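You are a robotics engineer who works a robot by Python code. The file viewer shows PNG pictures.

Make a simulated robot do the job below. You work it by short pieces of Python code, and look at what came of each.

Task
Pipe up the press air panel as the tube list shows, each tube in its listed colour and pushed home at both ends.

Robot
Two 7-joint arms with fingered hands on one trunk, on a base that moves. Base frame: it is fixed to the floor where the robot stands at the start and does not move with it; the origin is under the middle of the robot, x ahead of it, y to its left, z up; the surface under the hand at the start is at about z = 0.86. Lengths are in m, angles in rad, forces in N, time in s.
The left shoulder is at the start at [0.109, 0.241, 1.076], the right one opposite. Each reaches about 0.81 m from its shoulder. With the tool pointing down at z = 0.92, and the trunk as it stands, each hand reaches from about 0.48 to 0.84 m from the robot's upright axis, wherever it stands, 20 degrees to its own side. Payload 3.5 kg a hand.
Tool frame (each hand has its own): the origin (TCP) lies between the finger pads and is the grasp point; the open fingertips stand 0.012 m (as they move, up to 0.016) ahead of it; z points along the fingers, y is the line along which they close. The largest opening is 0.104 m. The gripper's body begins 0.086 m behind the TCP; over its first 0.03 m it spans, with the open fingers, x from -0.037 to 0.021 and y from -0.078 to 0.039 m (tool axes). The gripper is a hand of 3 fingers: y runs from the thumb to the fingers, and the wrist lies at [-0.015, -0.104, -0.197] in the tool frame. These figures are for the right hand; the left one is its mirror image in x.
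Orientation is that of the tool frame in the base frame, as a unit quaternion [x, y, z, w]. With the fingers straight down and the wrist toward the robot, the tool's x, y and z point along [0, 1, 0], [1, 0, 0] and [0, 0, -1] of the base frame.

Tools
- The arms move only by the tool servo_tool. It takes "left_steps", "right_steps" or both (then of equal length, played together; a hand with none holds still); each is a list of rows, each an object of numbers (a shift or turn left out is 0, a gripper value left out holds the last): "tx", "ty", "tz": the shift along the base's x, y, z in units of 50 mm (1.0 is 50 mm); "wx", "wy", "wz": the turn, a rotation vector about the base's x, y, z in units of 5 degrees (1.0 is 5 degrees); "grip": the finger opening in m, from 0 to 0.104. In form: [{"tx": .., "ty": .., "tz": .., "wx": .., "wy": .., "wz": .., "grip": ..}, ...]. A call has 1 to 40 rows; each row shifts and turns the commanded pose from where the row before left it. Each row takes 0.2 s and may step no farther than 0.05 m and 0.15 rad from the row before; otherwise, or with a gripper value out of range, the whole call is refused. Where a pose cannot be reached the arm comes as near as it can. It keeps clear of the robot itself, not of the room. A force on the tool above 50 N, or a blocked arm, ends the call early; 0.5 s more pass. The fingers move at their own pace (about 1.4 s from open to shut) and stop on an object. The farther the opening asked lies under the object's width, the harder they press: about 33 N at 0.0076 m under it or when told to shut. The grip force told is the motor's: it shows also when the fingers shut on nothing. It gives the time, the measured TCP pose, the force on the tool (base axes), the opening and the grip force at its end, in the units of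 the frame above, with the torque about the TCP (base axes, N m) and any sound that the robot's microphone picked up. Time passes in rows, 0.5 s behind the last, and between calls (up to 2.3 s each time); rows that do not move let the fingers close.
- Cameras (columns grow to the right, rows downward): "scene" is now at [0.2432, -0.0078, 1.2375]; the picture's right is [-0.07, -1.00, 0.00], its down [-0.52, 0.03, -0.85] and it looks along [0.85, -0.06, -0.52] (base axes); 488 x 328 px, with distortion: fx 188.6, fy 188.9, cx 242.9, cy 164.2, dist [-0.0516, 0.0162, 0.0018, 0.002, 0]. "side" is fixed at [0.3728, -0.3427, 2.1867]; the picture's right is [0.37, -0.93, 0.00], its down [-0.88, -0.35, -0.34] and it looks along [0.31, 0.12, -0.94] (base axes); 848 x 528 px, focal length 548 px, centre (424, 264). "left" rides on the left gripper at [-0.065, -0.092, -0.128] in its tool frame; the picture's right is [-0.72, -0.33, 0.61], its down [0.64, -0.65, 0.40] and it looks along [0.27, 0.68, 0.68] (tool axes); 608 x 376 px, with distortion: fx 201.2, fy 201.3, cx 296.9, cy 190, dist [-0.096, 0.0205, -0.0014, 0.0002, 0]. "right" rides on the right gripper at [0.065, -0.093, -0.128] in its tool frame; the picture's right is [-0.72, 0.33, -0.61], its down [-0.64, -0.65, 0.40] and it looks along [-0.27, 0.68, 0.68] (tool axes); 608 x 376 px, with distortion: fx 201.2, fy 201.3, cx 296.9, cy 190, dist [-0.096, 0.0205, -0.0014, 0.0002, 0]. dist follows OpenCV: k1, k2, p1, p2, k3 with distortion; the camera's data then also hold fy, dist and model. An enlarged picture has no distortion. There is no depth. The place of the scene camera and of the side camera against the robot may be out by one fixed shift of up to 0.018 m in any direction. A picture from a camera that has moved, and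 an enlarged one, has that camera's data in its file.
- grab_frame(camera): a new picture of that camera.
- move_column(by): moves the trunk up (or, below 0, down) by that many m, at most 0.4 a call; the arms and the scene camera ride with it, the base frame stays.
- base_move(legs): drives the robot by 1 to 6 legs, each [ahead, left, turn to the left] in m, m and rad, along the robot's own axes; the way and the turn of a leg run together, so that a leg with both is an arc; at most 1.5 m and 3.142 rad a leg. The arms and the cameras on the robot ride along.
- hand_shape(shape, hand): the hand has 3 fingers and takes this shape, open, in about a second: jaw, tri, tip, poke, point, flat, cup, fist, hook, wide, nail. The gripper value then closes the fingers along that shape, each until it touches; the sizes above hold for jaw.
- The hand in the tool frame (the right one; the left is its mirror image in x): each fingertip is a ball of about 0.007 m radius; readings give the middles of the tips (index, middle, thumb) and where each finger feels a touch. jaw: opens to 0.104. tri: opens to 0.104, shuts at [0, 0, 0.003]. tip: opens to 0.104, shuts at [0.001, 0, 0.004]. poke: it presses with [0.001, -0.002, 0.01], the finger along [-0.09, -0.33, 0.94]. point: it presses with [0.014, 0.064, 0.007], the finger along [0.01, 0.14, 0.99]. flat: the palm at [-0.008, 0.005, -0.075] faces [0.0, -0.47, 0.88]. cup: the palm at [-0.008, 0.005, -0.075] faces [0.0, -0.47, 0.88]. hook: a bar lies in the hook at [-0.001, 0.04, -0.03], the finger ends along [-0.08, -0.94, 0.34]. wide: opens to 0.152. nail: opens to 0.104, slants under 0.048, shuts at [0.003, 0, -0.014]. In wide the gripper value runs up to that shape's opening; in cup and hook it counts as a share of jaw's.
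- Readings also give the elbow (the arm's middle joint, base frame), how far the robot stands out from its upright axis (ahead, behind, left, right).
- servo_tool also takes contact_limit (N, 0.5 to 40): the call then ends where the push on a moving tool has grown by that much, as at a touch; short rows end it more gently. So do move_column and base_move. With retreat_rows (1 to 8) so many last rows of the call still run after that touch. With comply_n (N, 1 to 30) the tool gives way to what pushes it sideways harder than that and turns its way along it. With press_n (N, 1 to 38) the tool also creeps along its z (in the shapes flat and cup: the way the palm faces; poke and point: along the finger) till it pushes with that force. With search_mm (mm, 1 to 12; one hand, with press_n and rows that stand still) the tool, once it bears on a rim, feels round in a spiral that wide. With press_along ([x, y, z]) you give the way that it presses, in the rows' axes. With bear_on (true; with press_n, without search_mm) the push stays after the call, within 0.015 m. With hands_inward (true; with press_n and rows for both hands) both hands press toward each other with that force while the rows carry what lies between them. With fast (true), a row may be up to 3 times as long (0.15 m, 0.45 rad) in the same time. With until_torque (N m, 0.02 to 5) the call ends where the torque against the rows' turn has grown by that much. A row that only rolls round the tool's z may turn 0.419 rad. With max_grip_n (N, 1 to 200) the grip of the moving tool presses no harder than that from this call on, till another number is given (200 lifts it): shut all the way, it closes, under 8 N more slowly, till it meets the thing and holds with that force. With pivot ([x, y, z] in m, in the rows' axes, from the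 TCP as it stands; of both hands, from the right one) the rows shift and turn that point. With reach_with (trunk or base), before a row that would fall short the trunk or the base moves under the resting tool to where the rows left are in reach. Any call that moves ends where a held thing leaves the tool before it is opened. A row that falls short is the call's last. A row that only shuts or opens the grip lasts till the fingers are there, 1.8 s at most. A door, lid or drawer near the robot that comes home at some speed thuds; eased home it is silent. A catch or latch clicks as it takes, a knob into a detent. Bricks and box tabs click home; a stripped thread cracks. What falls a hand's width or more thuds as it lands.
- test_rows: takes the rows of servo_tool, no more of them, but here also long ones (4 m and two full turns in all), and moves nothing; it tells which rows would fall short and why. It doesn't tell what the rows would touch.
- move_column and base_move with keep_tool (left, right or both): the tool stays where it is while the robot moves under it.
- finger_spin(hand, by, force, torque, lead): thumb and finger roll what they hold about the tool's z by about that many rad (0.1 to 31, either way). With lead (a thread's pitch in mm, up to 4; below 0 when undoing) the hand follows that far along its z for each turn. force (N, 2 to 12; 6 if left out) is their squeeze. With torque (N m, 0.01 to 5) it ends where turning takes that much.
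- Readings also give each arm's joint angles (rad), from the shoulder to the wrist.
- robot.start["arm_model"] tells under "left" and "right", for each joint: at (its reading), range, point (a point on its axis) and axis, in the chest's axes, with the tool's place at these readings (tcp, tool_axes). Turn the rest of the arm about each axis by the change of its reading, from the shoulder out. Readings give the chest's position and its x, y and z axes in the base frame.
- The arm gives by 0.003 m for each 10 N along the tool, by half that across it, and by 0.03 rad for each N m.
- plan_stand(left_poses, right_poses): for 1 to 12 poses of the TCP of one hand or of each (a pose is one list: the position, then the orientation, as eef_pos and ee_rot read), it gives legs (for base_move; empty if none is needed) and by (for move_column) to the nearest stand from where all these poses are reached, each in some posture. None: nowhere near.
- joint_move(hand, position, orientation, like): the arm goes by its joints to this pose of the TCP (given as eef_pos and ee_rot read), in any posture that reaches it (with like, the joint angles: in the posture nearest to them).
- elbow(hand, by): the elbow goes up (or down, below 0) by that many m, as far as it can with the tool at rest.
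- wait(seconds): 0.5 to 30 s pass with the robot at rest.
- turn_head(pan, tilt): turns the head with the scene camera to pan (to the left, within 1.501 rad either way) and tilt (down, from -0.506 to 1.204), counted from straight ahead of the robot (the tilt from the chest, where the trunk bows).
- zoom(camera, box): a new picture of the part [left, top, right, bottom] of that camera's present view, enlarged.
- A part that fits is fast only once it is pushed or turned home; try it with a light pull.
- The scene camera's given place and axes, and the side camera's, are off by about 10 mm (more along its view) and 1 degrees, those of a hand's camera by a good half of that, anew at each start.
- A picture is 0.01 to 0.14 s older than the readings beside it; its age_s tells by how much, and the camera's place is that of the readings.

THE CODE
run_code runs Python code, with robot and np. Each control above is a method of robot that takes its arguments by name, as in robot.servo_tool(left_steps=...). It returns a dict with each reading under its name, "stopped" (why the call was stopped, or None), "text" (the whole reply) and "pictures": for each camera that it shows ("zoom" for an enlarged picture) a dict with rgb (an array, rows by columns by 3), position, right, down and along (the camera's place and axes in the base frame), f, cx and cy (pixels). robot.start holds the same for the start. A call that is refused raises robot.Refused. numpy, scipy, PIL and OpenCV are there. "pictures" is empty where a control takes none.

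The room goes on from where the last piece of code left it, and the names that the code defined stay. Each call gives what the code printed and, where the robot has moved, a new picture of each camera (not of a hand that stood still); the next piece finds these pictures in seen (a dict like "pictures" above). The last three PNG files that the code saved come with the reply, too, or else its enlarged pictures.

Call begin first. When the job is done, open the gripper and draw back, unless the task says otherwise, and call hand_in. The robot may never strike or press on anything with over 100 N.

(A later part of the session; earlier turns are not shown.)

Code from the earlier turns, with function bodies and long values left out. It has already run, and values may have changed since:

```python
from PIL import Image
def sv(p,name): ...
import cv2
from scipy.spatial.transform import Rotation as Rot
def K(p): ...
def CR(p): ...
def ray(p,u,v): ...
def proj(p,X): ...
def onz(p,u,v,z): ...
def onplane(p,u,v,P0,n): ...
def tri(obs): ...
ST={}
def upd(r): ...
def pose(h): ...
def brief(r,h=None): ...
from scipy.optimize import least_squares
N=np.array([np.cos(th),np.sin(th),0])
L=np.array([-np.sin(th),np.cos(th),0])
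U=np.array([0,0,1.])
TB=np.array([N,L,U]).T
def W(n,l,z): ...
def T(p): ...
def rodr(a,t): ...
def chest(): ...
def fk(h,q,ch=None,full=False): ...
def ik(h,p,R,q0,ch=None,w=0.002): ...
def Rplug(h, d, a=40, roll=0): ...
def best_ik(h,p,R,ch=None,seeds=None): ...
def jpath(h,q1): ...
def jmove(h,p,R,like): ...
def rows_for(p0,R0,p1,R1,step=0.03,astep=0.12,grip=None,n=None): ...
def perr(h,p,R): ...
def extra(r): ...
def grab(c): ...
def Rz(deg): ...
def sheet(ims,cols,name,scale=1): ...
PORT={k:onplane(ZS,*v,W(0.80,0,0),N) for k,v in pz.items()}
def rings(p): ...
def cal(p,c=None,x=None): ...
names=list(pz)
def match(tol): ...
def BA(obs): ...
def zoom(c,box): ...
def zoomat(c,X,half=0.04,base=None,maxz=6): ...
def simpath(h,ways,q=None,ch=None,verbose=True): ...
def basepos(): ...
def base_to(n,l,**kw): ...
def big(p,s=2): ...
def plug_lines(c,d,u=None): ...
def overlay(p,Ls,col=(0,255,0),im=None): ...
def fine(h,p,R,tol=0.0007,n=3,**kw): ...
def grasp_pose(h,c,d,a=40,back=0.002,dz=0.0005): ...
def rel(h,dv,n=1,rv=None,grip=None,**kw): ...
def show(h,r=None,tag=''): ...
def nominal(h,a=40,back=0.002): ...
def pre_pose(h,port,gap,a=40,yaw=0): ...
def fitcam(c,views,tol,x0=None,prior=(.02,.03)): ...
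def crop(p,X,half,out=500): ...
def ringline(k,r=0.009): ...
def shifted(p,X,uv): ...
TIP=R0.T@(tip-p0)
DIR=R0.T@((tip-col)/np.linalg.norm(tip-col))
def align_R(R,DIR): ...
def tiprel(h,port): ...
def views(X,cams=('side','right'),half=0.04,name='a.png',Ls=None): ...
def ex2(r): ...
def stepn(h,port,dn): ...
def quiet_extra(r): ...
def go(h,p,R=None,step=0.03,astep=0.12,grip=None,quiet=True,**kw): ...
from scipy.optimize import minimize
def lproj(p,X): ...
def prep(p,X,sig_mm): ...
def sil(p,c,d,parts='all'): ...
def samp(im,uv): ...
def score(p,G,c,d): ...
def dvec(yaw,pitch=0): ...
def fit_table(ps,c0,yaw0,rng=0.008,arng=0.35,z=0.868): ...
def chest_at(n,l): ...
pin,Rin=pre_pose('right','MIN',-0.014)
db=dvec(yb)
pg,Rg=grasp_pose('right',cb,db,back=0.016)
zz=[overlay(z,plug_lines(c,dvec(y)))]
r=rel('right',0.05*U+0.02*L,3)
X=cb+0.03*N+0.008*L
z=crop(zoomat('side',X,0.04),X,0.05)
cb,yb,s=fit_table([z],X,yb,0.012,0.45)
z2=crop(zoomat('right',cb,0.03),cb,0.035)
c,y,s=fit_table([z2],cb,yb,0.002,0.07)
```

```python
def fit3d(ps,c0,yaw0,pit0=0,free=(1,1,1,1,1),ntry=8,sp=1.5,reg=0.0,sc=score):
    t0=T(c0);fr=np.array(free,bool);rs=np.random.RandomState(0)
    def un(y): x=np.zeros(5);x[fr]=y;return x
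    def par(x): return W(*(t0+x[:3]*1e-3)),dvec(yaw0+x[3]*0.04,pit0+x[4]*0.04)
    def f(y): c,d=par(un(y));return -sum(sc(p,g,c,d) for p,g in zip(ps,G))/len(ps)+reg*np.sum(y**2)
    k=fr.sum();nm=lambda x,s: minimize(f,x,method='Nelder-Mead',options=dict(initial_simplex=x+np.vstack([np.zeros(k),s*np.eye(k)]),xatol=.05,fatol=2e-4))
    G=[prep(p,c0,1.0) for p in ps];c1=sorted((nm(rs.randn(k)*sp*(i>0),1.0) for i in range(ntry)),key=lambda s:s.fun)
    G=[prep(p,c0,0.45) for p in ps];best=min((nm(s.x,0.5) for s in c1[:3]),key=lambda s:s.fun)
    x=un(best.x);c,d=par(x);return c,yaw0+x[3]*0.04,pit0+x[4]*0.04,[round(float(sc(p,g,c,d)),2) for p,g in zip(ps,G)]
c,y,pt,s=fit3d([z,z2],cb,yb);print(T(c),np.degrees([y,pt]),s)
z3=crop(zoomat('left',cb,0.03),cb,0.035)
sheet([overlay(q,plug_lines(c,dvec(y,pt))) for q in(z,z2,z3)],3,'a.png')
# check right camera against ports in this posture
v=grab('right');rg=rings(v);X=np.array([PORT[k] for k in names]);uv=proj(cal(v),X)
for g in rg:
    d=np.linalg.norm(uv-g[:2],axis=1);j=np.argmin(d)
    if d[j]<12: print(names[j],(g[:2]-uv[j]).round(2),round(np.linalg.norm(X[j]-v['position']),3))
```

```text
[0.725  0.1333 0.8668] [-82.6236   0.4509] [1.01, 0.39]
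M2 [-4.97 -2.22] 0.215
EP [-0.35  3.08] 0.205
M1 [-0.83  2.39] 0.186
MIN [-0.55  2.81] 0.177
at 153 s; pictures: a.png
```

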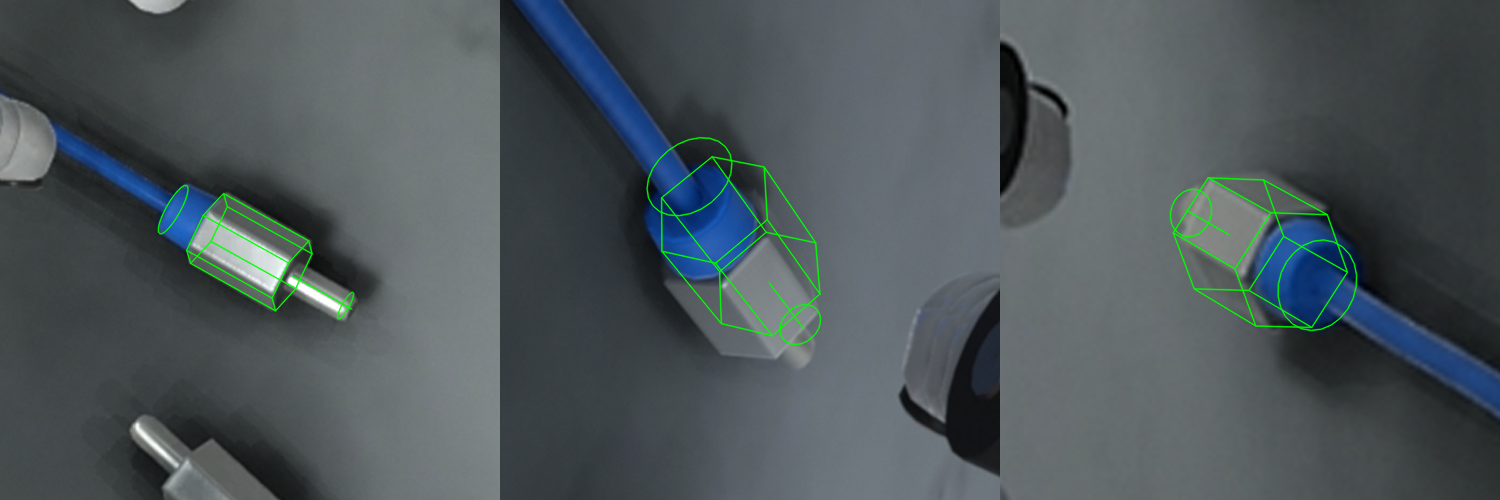

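```python
def portobs(v,tol=0.007):
    rg=rings(v);X=np.array([PORT[k] for k in names]);uv=proj(v,X);ob=[];dep=(X-v['position'])@v['along']
    for g in rg:
        d=np.linalg.norm(uv-g[:2],axis=1);d[dep<0.03]=1e9;j=np.argmin(d);dist=np.linalg.norm(X[j]-v['position'])
        if d[j]*dist/v['f']<tol and names[j] not in USED:
            e=cv2.fitEllipse(proj(v,ringline(names[j],0.0095)).astype(np.float32))[1]
            if abs(g[2]/max(e)-1)<0.2 and abs(g[3]/min(e)-1)<0.25: ob.append((j,g[:2]))
    return ob
USED={'REG'}
def moved(v,x):
    q=dict(v);Rr=Rot.from_rotvec(TB@x[3:]).as_matrix();q['position']=v['position']+TB@x[:3]
    for k in('right','down','along'): q[k]=Rr@v[k]
    return q
def camoff(v,pr=(0.004,0.004),verbose=True):
    ob=portobs(v)
    if not ob: 
        if verbose: print(v['cam'],'no ports')
        return np.zeros(6)
    X=np.array([PORT[names[j]] for j,_ in ob]);uv=np.array([o for _,o in ob])
    s=least_squares(lambda x: np.r_[(proj(moved(v,x),X).reshape(-1,2)-uv).ravel()/0.25,x/np.repeat(pr,3)],np.zeros(6),x_scale=0.003,loss='soft_l1')
    if verbose: print(v['cam'],[names[j] for j,_ in ob],'off mm',(s.x[:3]*1e3).round(1),'deg',np.degrees(s.x[3:]).round(2),'rms',np.sqrt(np.mean(s.fun[:-6]**2)).round(2)*.25)
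    return s.x
for c_ in('right','left','scene'): camoff(cal(grab(c_)))
upd(robot.turn_head(pan=0.0,tilt=0.45));camoff(cal(grab('scene')))
print(ST['robot x, y, heading'],ST['chest position'])
for h in('left','right'): print(T(fk(h,ST[h+'_joint angles'])[0]-pose(h)[0]))
```

```text
right ['EP', 'M1', 'MIN'] off mm [1.8 1.4 0.4] deg [-0.05  0.05  0.05] rms 0.1075
left ['MIN'] off mm [0.6 0.3 0.3] deg [-0.   -0.01  0.02] rms 0.005
scene ['M4', 'M3', 'CIN', 'GUP', 'EIN', 'EOUT', 'GDN'] off mm [2.8 0.5 0.4] deg [ 0.02 -0.03 -0.05] rms 0.0875
scene ['M3', 'M4', 'EIN', 'EOUT', 'GDN', 'GUP'] off mm [ 0.1 -0.1 -0.8] deg [-0.03 -0.07 -0.01] rms 0.0825
[0.2176, 0.247, -0.275] [0.2459, 0.2399, 1.2733]
[-0.0004 -0.0002 -0.0006]
[-0.0003  0.0009 -0.0015]
at 154 s; pictures: scene, side
```

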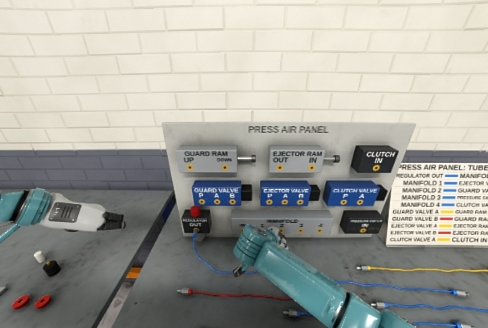

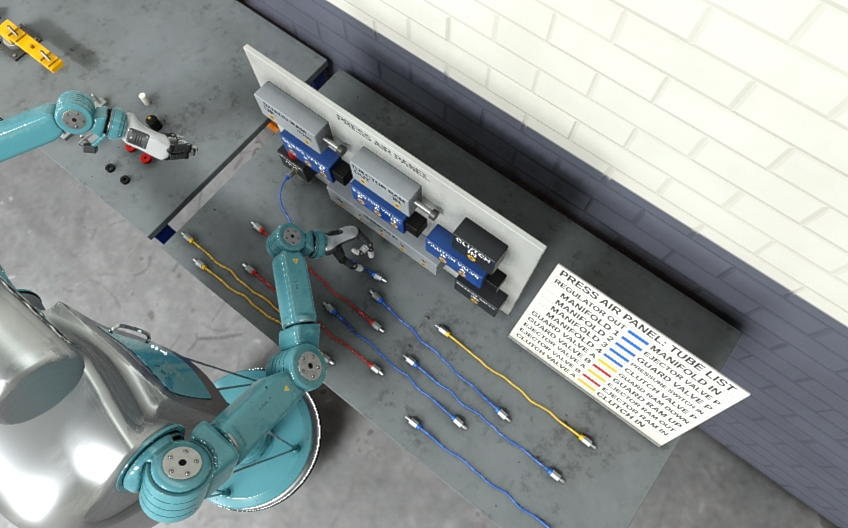

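```python
ZG=0.8720
def pick(h,c,yaw,a=40,back=0.002,opening=0.028,gn=18,lift=0.03):
    d=dvec(yaw);pg,Rg=grasp_pose(h,c,d,a,back);pg[2]=ZG+(T(c)[2]-0.868)
    if np.linalg.norm(pose(h)[0]-pg)>0.07 or perr(h,pg,Rg)[1]>0.3: go(h,pg+0.05*U,Rg,grip=opening)
    go(h,pg+0.014*U,Rg,step=0.015,grip=opening);fine(h,pg+0.012*U,Rg)
    r=go(h,pg,Rg,step=0.004,contact_limit=3)
    e=pg-pose(h)[0]
    if not r['stopped'] and np.linalg.norm(e)>0.0009 and '_touch' not in ''.join(l for l in r['text'].split('\n') if l.startswith(h)): r=go(h,pg,Rg,contact_limit=3)
    show(h,r,'down');print('   aim',T(pg))
    r=rel(h,[0,0,0],1,grip=0.0,max_grip_n=gn);r=upd(robot.wait(seconds=0.5));show(h,r,'shut')
    r=rel(h,lift*U,4);show(h,r,'lift');return r
r=pick('right',W(0.7235,0.1325,0.868),np.radians(-83))
```

```text
down right T [0.7227 0.135  0.8716] F [-0.2  0.1 -0.3] w 0.0281 gf 0.1 tips [0.0007, 0.0232, 0.0044] [-0.0003, -0.0219, 0.0024] stop None []
   aim [0.723  0.1364 0.872 ]
shut right T [0.7238 0.1352 0.8732] F [-0.5 -1.2  4. ] w 0.0119 gf 18.4 tips [0.0031, 0.0128, 0.0037] [-0.001, -0.0115, 0.0029] stop None ['right_touch: [[0.0041, 0.0099, 0.0044], -, [0.0019, -0.0066, 0.0043]]']
lift right T [0.7233 0.1353 0.9023] F [-0.8 -0.1  0. ] w 0.0123 gf 8.6 tips [0.0, 0.0133, 0.0038] [0.0025, -0.0127, 0.0026] stop None ['right_touch: [[0.0015, 0.0092, 0.0037], -, [0.0028, -0.0068, 0.0044]]']
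at 162 s; pictures: scene, right, side
```

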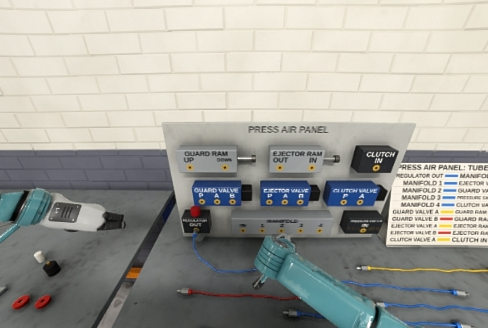

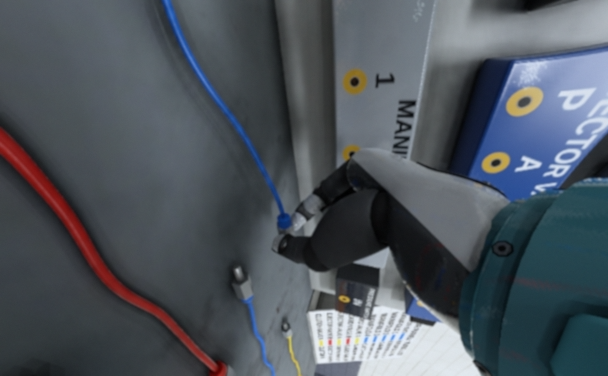

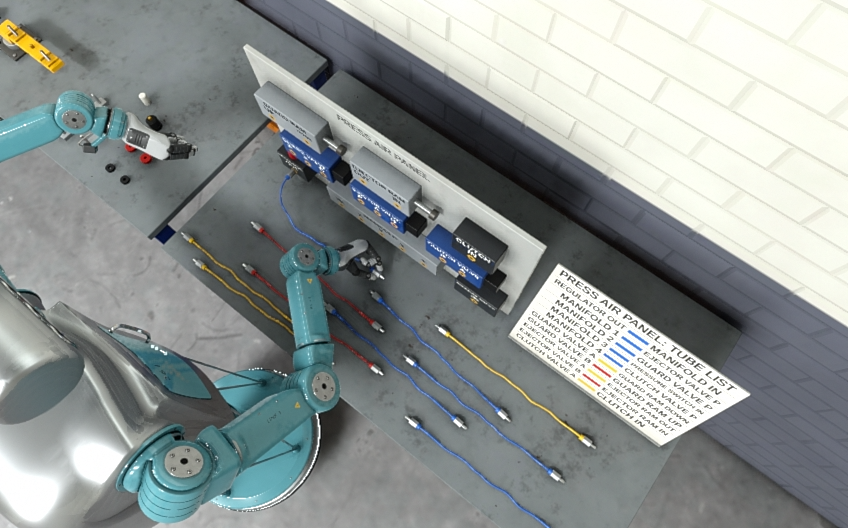

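```python
go('right',W(0.705,0.17,0.93),Rplug('right',N-L),step=0.02,astep=0.1)
p1,R1=pre_pose('right','MIN',0.02)
go('right',W(0.725,0.25,0.945),R1,step=0.02,astep=0.1)
r=go('right',p1,R1,step=0.02,astep=0.1)
go('left',W(0.68,0.52,1.04),Rplug('left',N))
r=upd(robot.wait(seconds=0.5));show('right',r)
OTHER={'left':'right','right':'left'}
def look_held(h,port,cams=None,a=40):
    cc,dd,uu=nominal(h,a);X=cc+0.02*N
    zs=[crop(zoomat(c,X,0.035),X,0.045) for c in (cams or('side',OTHER[h]))]+[crop(zoomat(h,cc,0.03),cc,0.03)]
    return zs,cc,dd,uu
zs,cc,dd,uu=look_held('right','MIN')
Ls=plug_lines(cc,dd,uu)+[ringline('MIN',0.0095)]
sheet([z['rgb'] for z in zs]+[overlay(z,Ls) for z in zs],3,'a.png')
```

```text
right T [0.753  0.306  0.9467] F [-0.8  1.2 -0.6] w 0.0116 gf 8.8 tips [-0.0004, 0.0123, 0.0044] [0.0003, -0.0115, 0.003] stop None ['right_touch: [[0.0014, 0.0092, 0.0041], -, [0.0019, -0.0066, 0.0036]]']
at 169 s; pictures: scene, right, left, side, a.png
```

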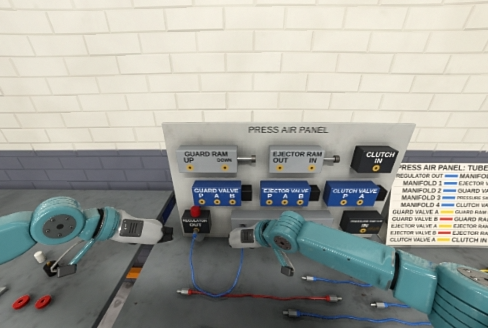

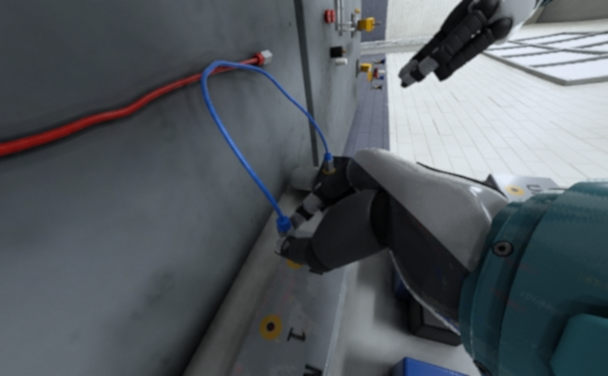

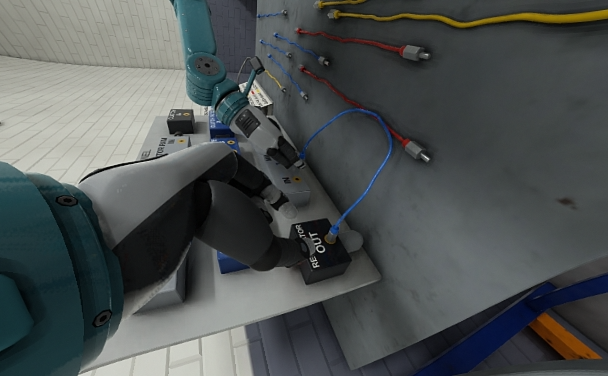

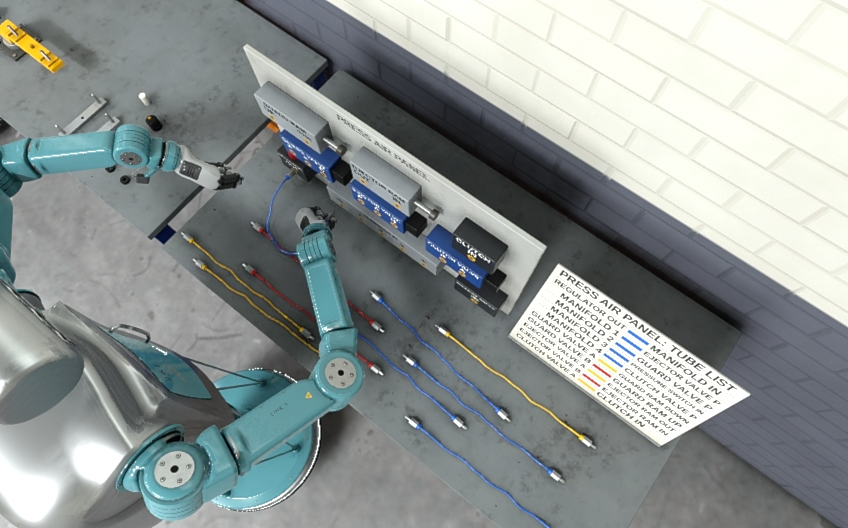

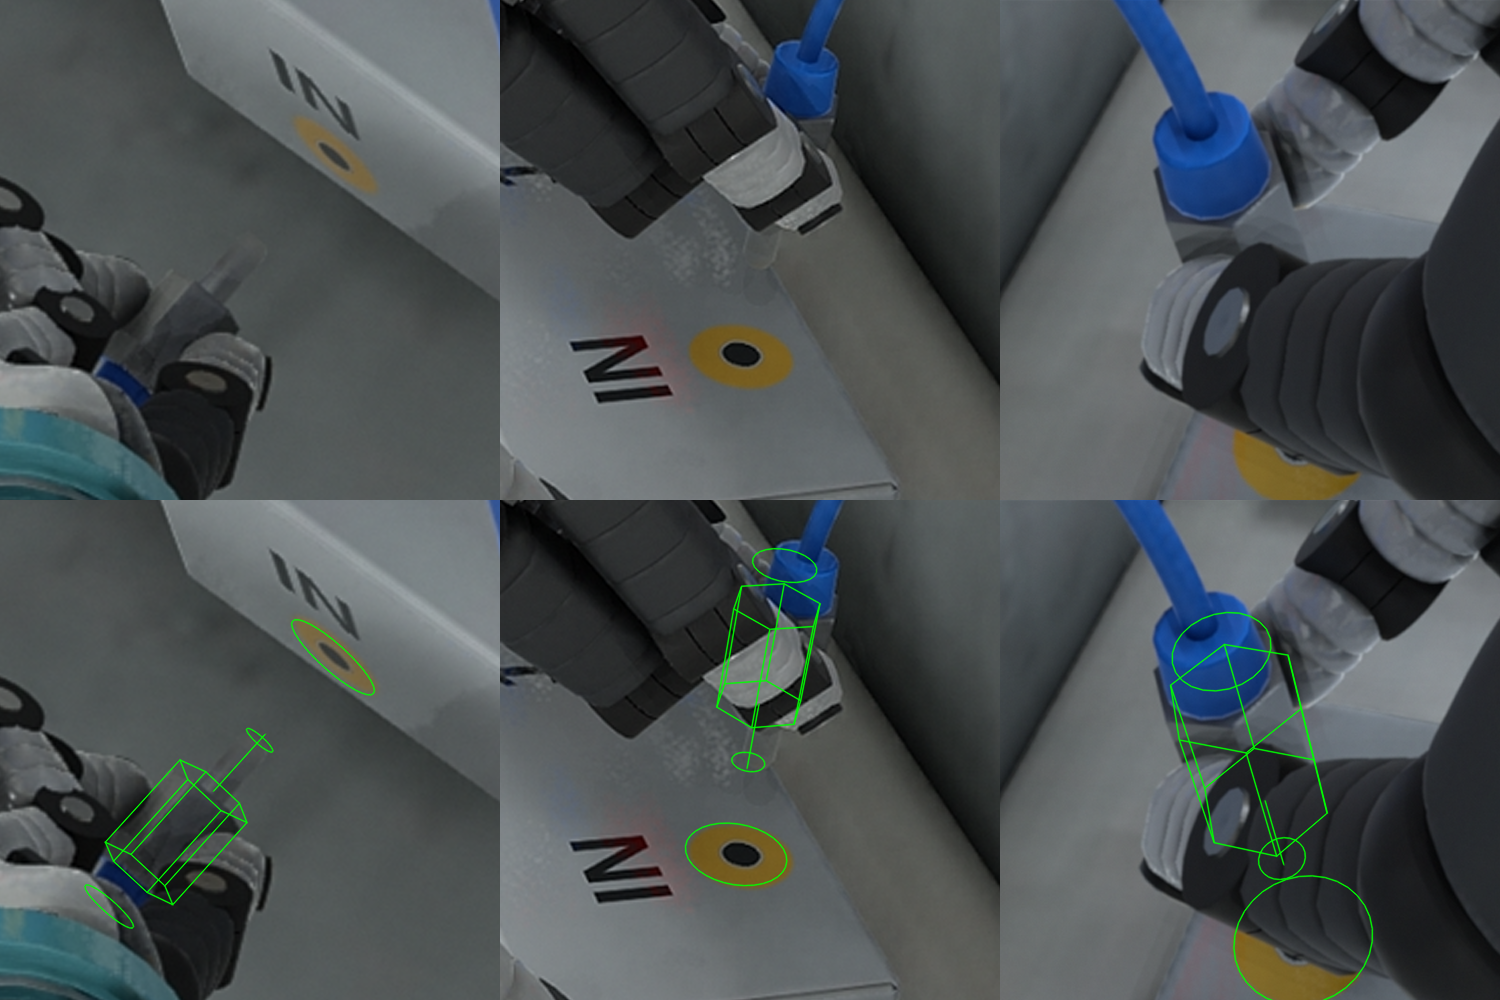

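```python
def meas(h,port,zs,ports,tips,cols):
    vs=[shifted(z,PORT[port],p) if p else z for z,p in zip(zs,ports)]
    tip,e1=tri([(v,*q) for v,q in zip(vs,tips) if q]);col,e2=tri([(v,*q) for v,q in zip(vs,cols) if q])
    return setheld(h,port,tip,col,(e1,e2))
def setheld(h,port,tip,col,e=None):
    global TIP,DIR
    p0,R0=pose(h);d=(tip-col);ln=np.linalg.norm(d);d=d/ln;TIP=R0.T@(tip-p0);DIR=R0.T@d;td=T(d)
    print('tip-port',T(tip-PORT[port]),'len',round(ln,4),'yaw,pitch',np.degrees([np.arctan2(td[1],td[0]),np.arcsin(td[2])]).round(1),'TIP',TIP,e)
def stepv(h,port,dv,**kw):
    r=rel(h,dv,1,**kw);Fn=T(r[h+'_ft_force']);print('  ',(tiprel(h,port)*1e3).round(1),Fn.round(1),r[h+'_gripper_width'],r[h+'_grip_force'],r['stopped'] or '',ex2(r) or '');return r,Fn
def insert(h,port,turn=1.0,Fmax=20,gn=24):
    p0,R0=pose(h);Ra=align_R(R0,DIR);Ri=Rot.from_rotvec(turn*Rot.from_matrix(Ra@R0.T).as_rotvec()).as_matrix()@R0
    pi_=PORT[port]-0.004*N-Ri@TIP
    if tiprel(h,port)[0]<-0.011: go(h,pi_-0.005*N,Ri,step=0.008,max_grip_n=gn)
    fine(h,pi_,Ri,tol=0.0006,max_grip_n=gn);print('  start',(tiprel(h,port)*1e3).round(1))
    snap=False
    for i in range(24):
        t=tiprel(h,port);lat=np.zeros(3)
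        if t[0]<0.002: lat=-0.5*(t[1]*L+t[2]*U)
        r,Fn=stepv(h,port,(0.0025 if t[0]<0.008 else 0.002)*N+lat);t=tiprel(h,port)
        if 'snap' in r['text'] or 'click' in r['text']: snap=True
        if r['stopped']: return False
        if snap and Fn[0]<-12: break
        if not snap and t[0]<0.005 and Fn[0]<-6: print('on the rim?');return False
        if Fn[0]<-Fmax or t[0]>0.021: break
    print('snap',snap);return snap
def release(h,port,opening=0.026,back=0.05):
    Fn=T(ST[h+'_ft_force']);r=rel(h,-min(0.006,max(0,-Fn[0]-3)*0.00045)*N,1,grip=opening)
    r=rel(h,[0,0,0],1,grip=opening);show(h,r,'open')
    p,R=pose(h);r=rel(h,-back*R[:,2],4);show(h,r,'back')
meas('right','MIN',zs,[(334,156),(241,355),None],[(259,243),(261,263),None],[None,(306,59),(206,122)])
ok=insert('right','MIN')
zs=views(PORT['MIN']-0.015*N,('side','left','right'))
```

```text
tip-port [-0.0208 -0.0002 -0.0007] len 0.0425 yaw,pitch [-1.7  0.8] TIP [-0.0163  0.0004  0.0212] (array([0.0001, 0.0001]), array([0., 0.]))
  start [-4.9  0.6  0.4]
   [-1.  -0.2 -0.4] [0.3 0.2 0.1] 0.0108 12.5  
   [ 0.7 -1.2  1.9] [-1.4 -0.2 -0.6] 0.0107 12.2  
   [ 1.3  1.1 -1.3] [-5.1  0.2  1. ] 0.0114 21.6  
   [ 2.   1.7 -1.4] [-8.3 -1.   1.8] 0.0104 24.4  
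on the rim?
at 174 s; pictures: scene, right, side, a.png
```

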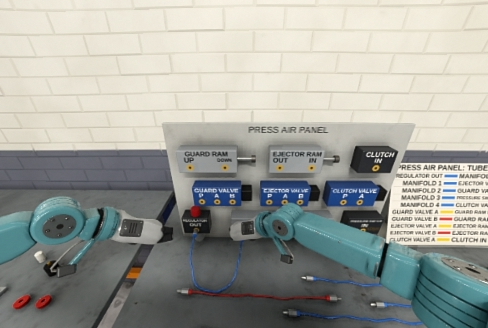

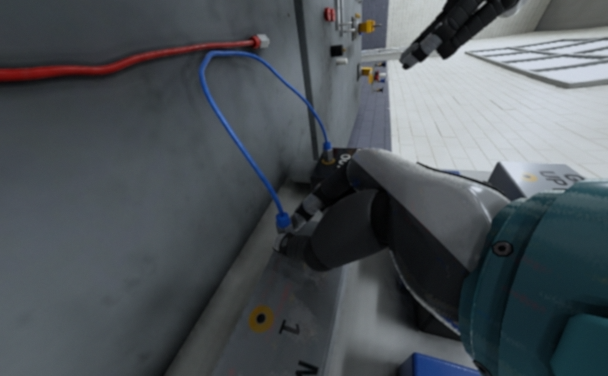

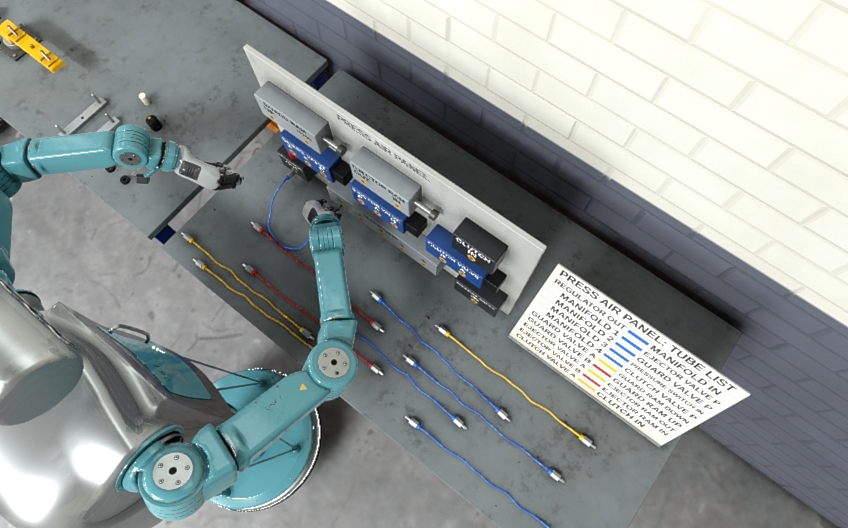

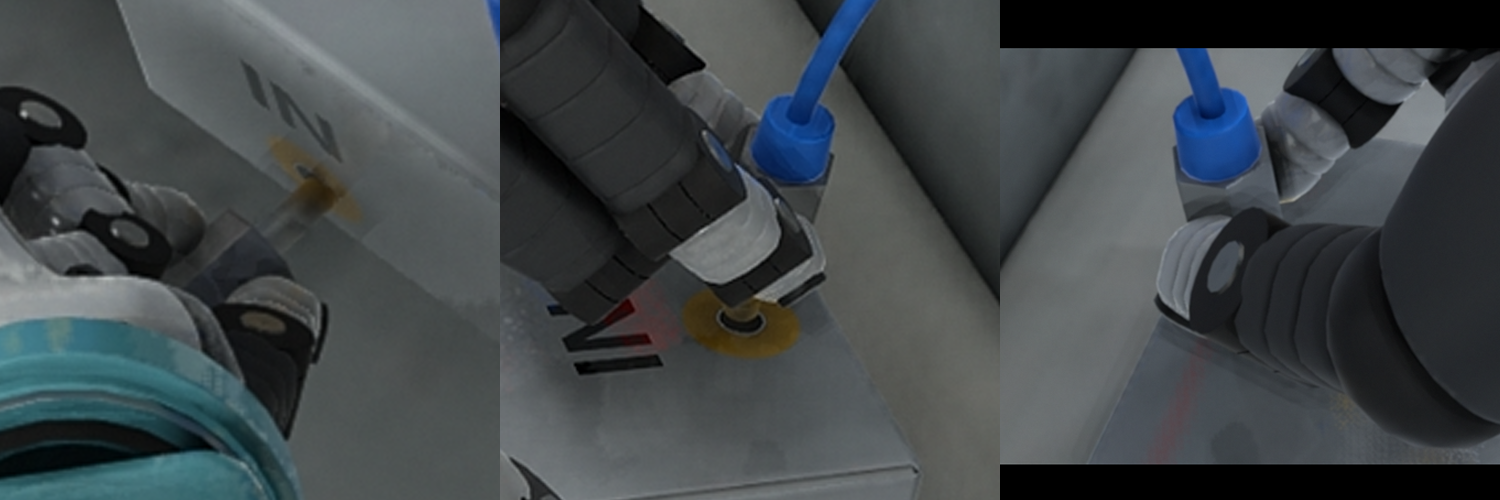

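```python
r=rel('right',-0.014*N,3);r=upd(robot.wait(seconds=0.5));show('right',r);print(tiprel('right','MIN'))
def enh(im):
    lab=cv2.cvtColor(im,cv2.COLOR_RGB2LAB);lab[...,0]=cv2.createCLAHE(3.0,(4,4)).apply(lab[...,0]);return cv2.cvtColor(lab,cv2.COLOR_LAB2RGB)
def held_lines(h):
    p,R=pose(h);d=R@DIR;return plug_lines(p+R@TIP-0.024*d,d)
zs,cc,dd,uu=look_held('right','MIN')
Ls=held_lines('right')+[ringline('MIN',0.0095)]
sheet([enh(z['rgb']) for z in zs]+[overlay(z,Ls) for z in zs],3,'a.png')
```

```text
right T [0.7654 0.3043 0.9477] F [-0.   0.5 -0.1] w 0.0098 gf 23.9 tips [0.0015, 0.0128, 0.0036] [0.0011, -0.0111, 0.0027] stop None ['right_touch: [[0.0012, 0.0083, 0.0038], -, [0.0007, -0.0075, 0.0043]]']
[-0.0084 -0.0011  0.0001]
at 176 s; pictures: scene, right, side, a.png
```

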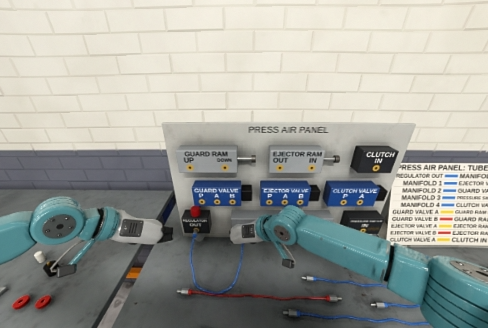

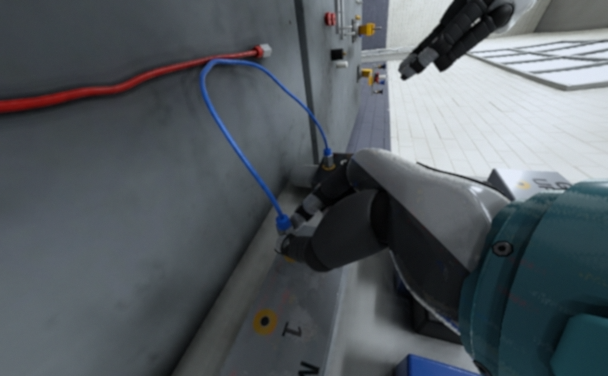

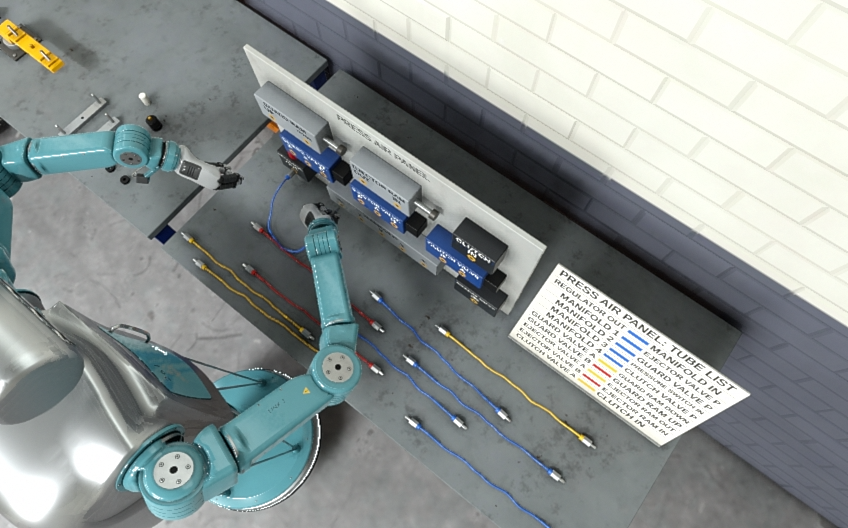

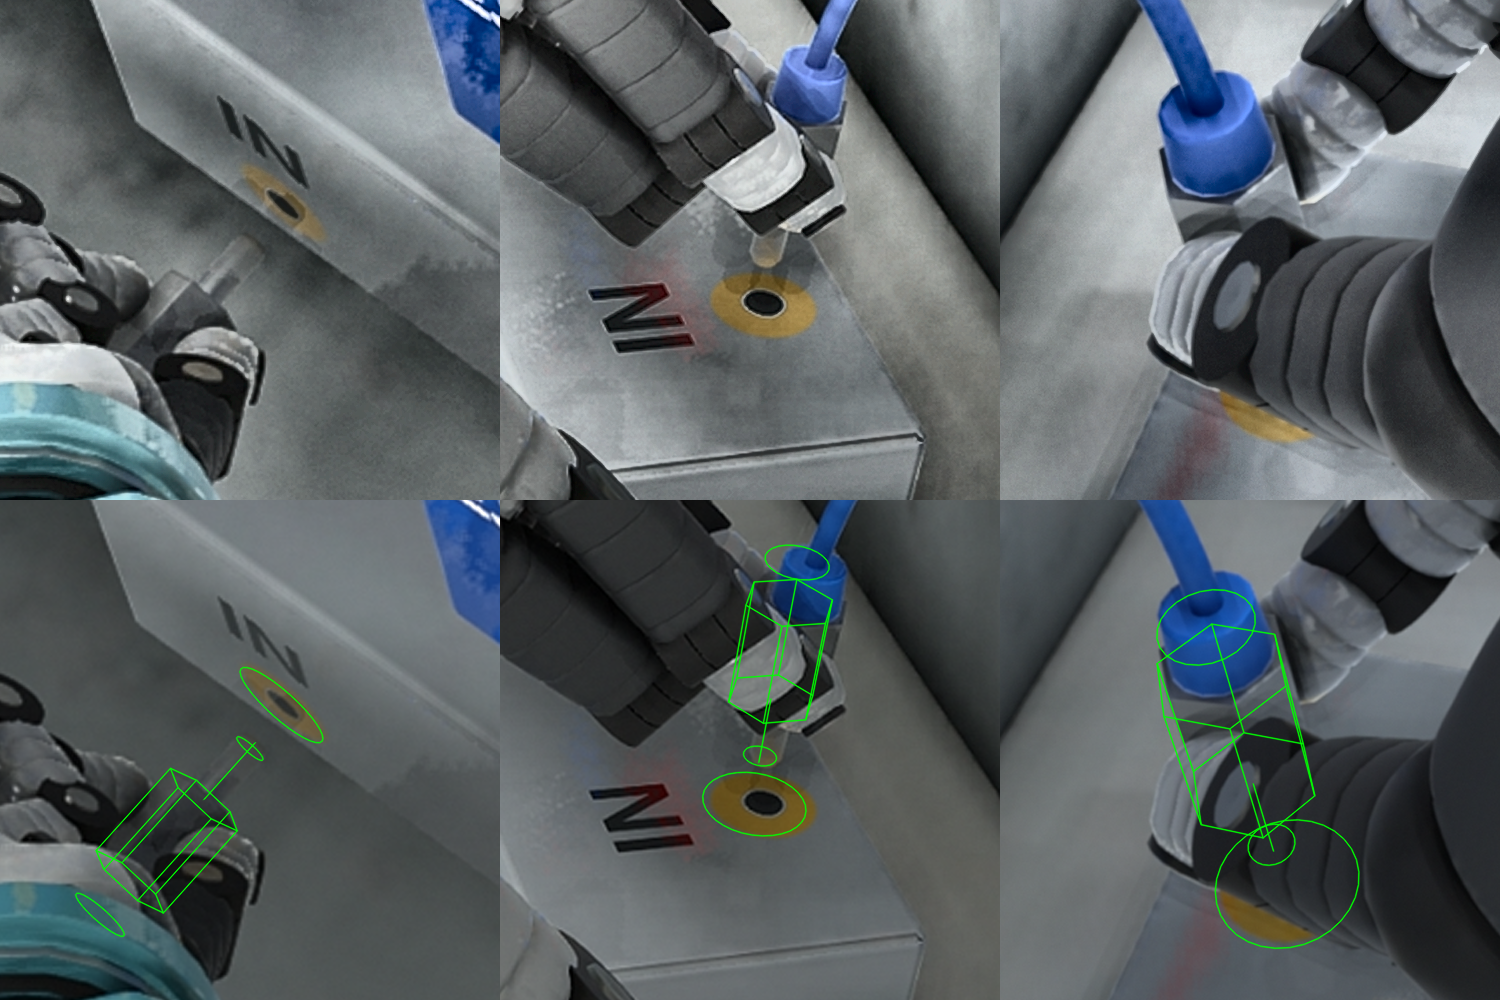

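```python
meas('right','MIN',zs,[(283,203),(263,303),None],[(253,241),(266,261),None],[None,(318,66),(207,103)])
def approach(h,port,gap=0.002,turn=1.0,gn=24):
    p0,R0=pose(h);Ra=align_R(R0,DIR);Ri=Rot.from_rotvec(turn*Rot.from_matrix(Ra@R0.T).as_rotvec()).as_matrix()@R0
    pi_=PORT[port]-gap*N-Ri@TIP
    if tiprel(h,port)[0]<-0.011: go(h,pi_-0.006*N,Ri,step=0.008,max_grip_n=gn)
    fine(h,pi_,Ri,tol=0.0009,n=2,max_grip_n=gn);print('  start',(tiprel(h,port)*1e3).round(1))
def search(h,port,F=15,mm=4,n=3):
    r=upd(robot.servo_tool(**{h+'_steps':[{} if 0 else {'tx':0.0} for _ in range(n)]},press_n=F,press_along=[float(x) for x in N],search_mm=mm))
    print('  search',(tiprel(h,port)*1e3).round(1),T(r[h+'_ft_force']).round(1),r[h+'_gripper_width'],r[h+'_grip_force'],r['stopped'] or '',ex2(r),r['time']);return r
approach('right','MIN');r=search('right','MIN')
zs=views(PORT['MIN']-0.015*N,('side','left','right'))
```

```text
tip-port [-0.009  -0.0009  0.0005] len 0.0422 yaw,pitch [-3.3  2.2] TIP [-0.0161  0.0006  0.0205] (array([0.0001, 0.0001]), array([0.0002, 0.0002]))
  start [-1.9  0.6  0.2]
  search [ 4.4  1.3 -1. ] [-1.2  0.2 -0.2] 0.0001 7.0 stopped in row 3 (right hand): the held thing left the tool; the commanded pose is now the measured one ['the right tool went since the first touch: [0.0035, -0.0013, -0.0007]', 'stopped in row 3 (right hand): the held thing left the tool; the commanded pose is now the measured one'] 179.1
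at 180 s; pictures: scene, right, side, a.png
```

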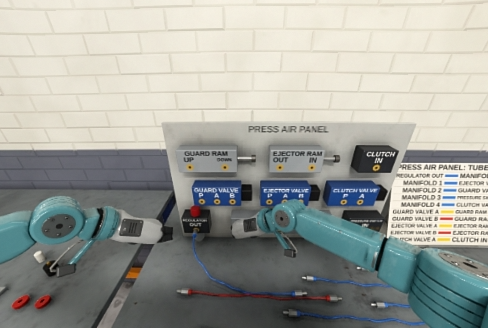

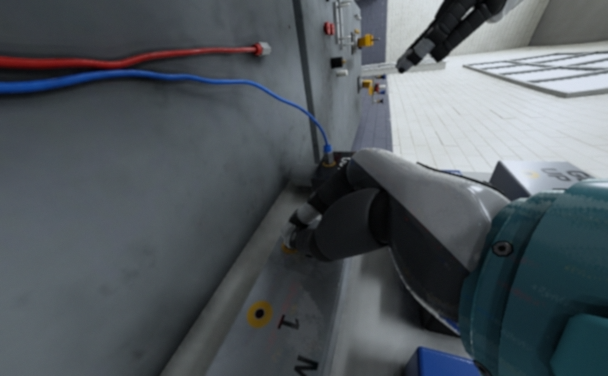

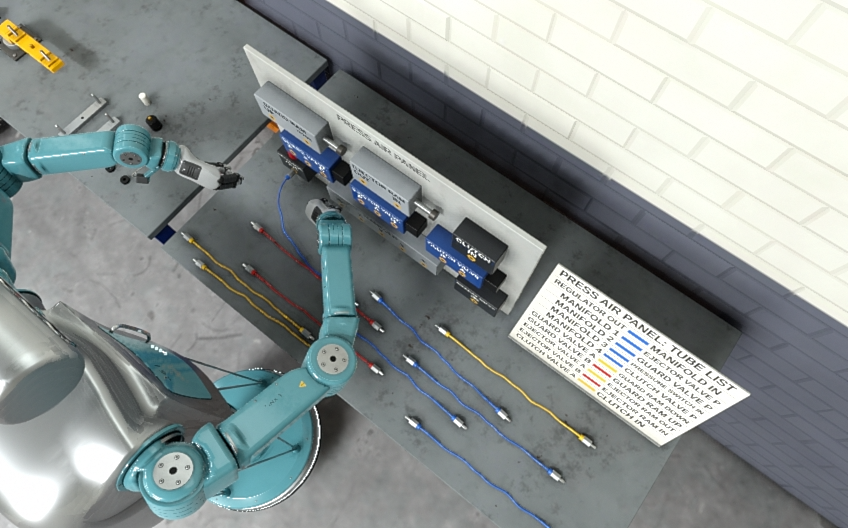

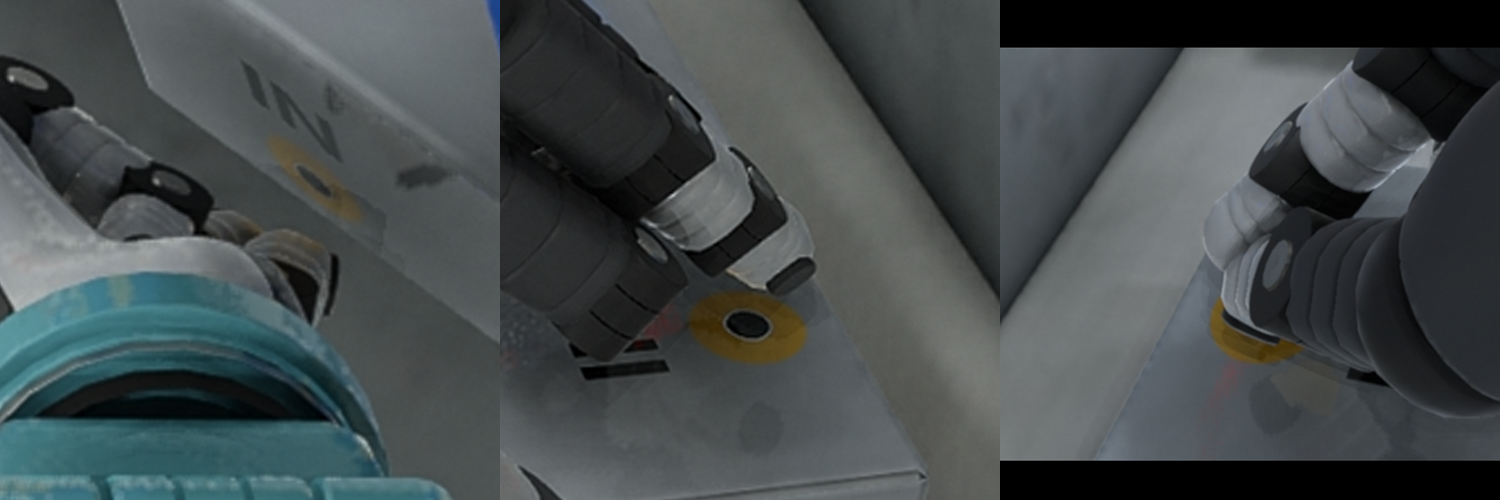

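```python
p,R=pose('right');r=rel('right',-0.05*R[:,2],3);r=rel('right',[0,0,0],1,grip=0.03)
go('right',W(0.64,0.0,1.08),Rplug('right',N))
def topview(c='side',nr=(0.40,0.82),lr=(-0.65,0.68),res=0.001,z=0.866,boxes=None):
    ns=np.arange(nr[1],nr[0],-res);ls=np.arange(lr[1],lr[0],-res);LL,NN=np.meshgrid(ls,ns);X=np.stack([NN,LL,np.full_like(NN,z)],-1).reshape(-1,3)@TB.T
    out=np.zeros(NN.shape+(3,),np.uint8)
    for b in boxes:
        v=cal(zoom(c,b));uv=lproj(v,X).astype(np.float32).reshape(NN.shape+(2,));h_,w_=v['rgb'].shape[:2]
        m=(uv[...,0]>1)&(uv[...,0]<w_-2)&(uv[...,1]>1)&(uv[...,1]<h_-2);im=cv2.remap(v['rgb'],uv[...,0],uv[...,1],cv2.INTER_LINEAR);out[m]=im[m]
    for n in np.arange(np.ceil(nr[0]*10)/10,nr[1],0.1):
        y=int(round((nr[1]-n)/res));cv2.line(out,(0,y),(12,y),(0,255,0),1);cv2.putText(out,f'{n:.1f}',(14,y+4),0,0.4,(0,255,0),1)
    for l in np.arange(np.ceil(lr[0]*10)/10,lr[1],0.1):
        x=int(round((lr[1]-l)/res));cv2.line(out,(x,out.shape[0]-12),(x,out.shape[0]),(0,255,0),1);cv2.putText(out,f'{l:.1f}',(x-12,out.shape[0]-15),0,0.4,(0,255,0),1)
    return out
BX=[[160,100,460,330],[260,220,560,450],[370,300,670,528]]
def top(name='a.png'): Image.fromarray(topview(boxes=BX)).save(name)
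def tpx(x,y): return W(0.82-y*0.001,0.68-x*0.001,0.868)
top()
```

```text
at 188 s; pictures: scene, right, side, a.png
```

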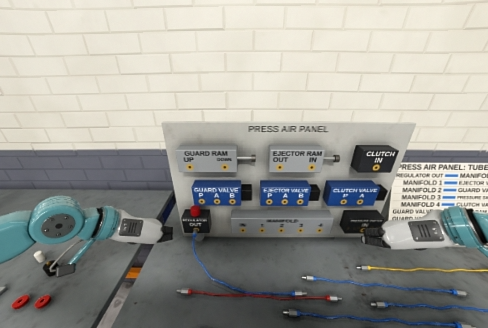

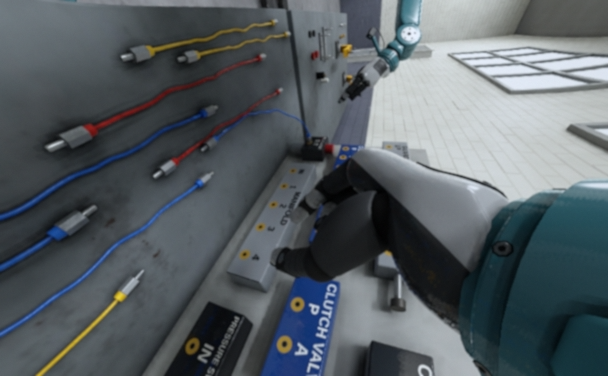

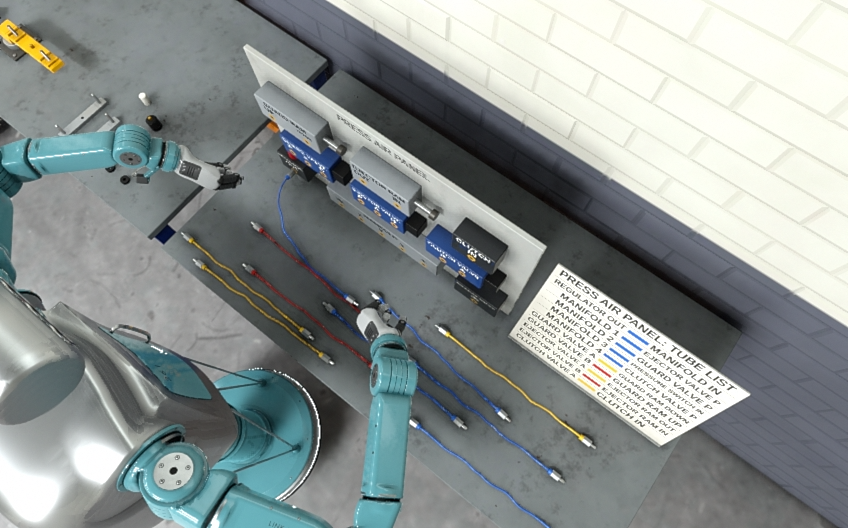

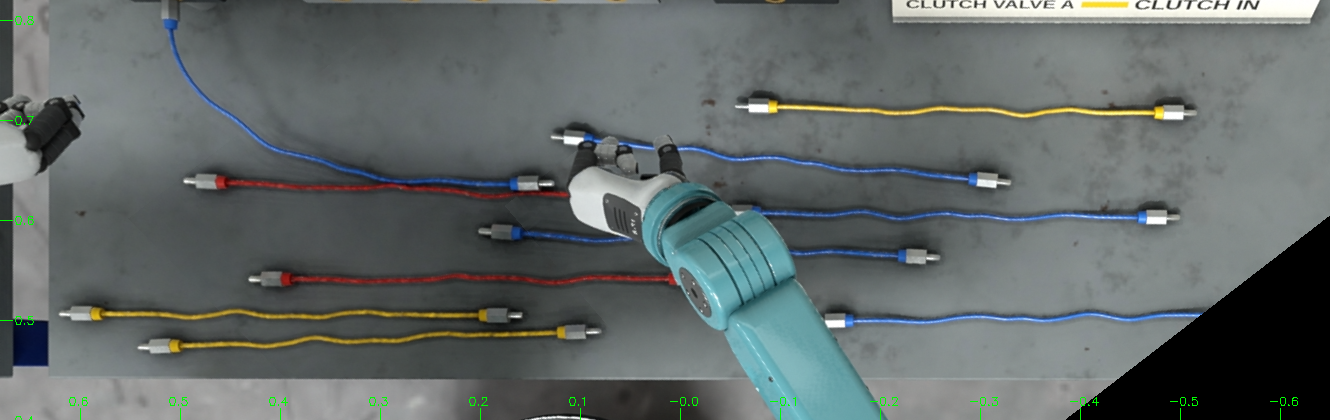

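```python
X=tpx(530,184)
z=crop(zoomat('side',X,0.035),X,0.035);cb,yb,s=fit_table([z],X,-np.pi/2,0.006,0.3);print(T(cb),np.degrees(yb),s)
go('right',W(0.76,0.03,0.975),Rplug('right',N));upd(robot.wait(seconds=0.5))
z2=crop(zoomat('right',cb,0.025),cb,0.025);z3=crop(zoomat('left',cb,0.025),cb,0.025)
sheet([enh(q['rgb']) for q in(z,z2,z3)]+[overlay(q,plug_lines(cb,dvec(yb))) for q in(z,z2,z3)],3,'a.png')
```

```text
[0.6365 0.15   0.868 ] -89.04072865313226 1.056200188706212
at 190 s; pictures: scene, right, side, a.png
```

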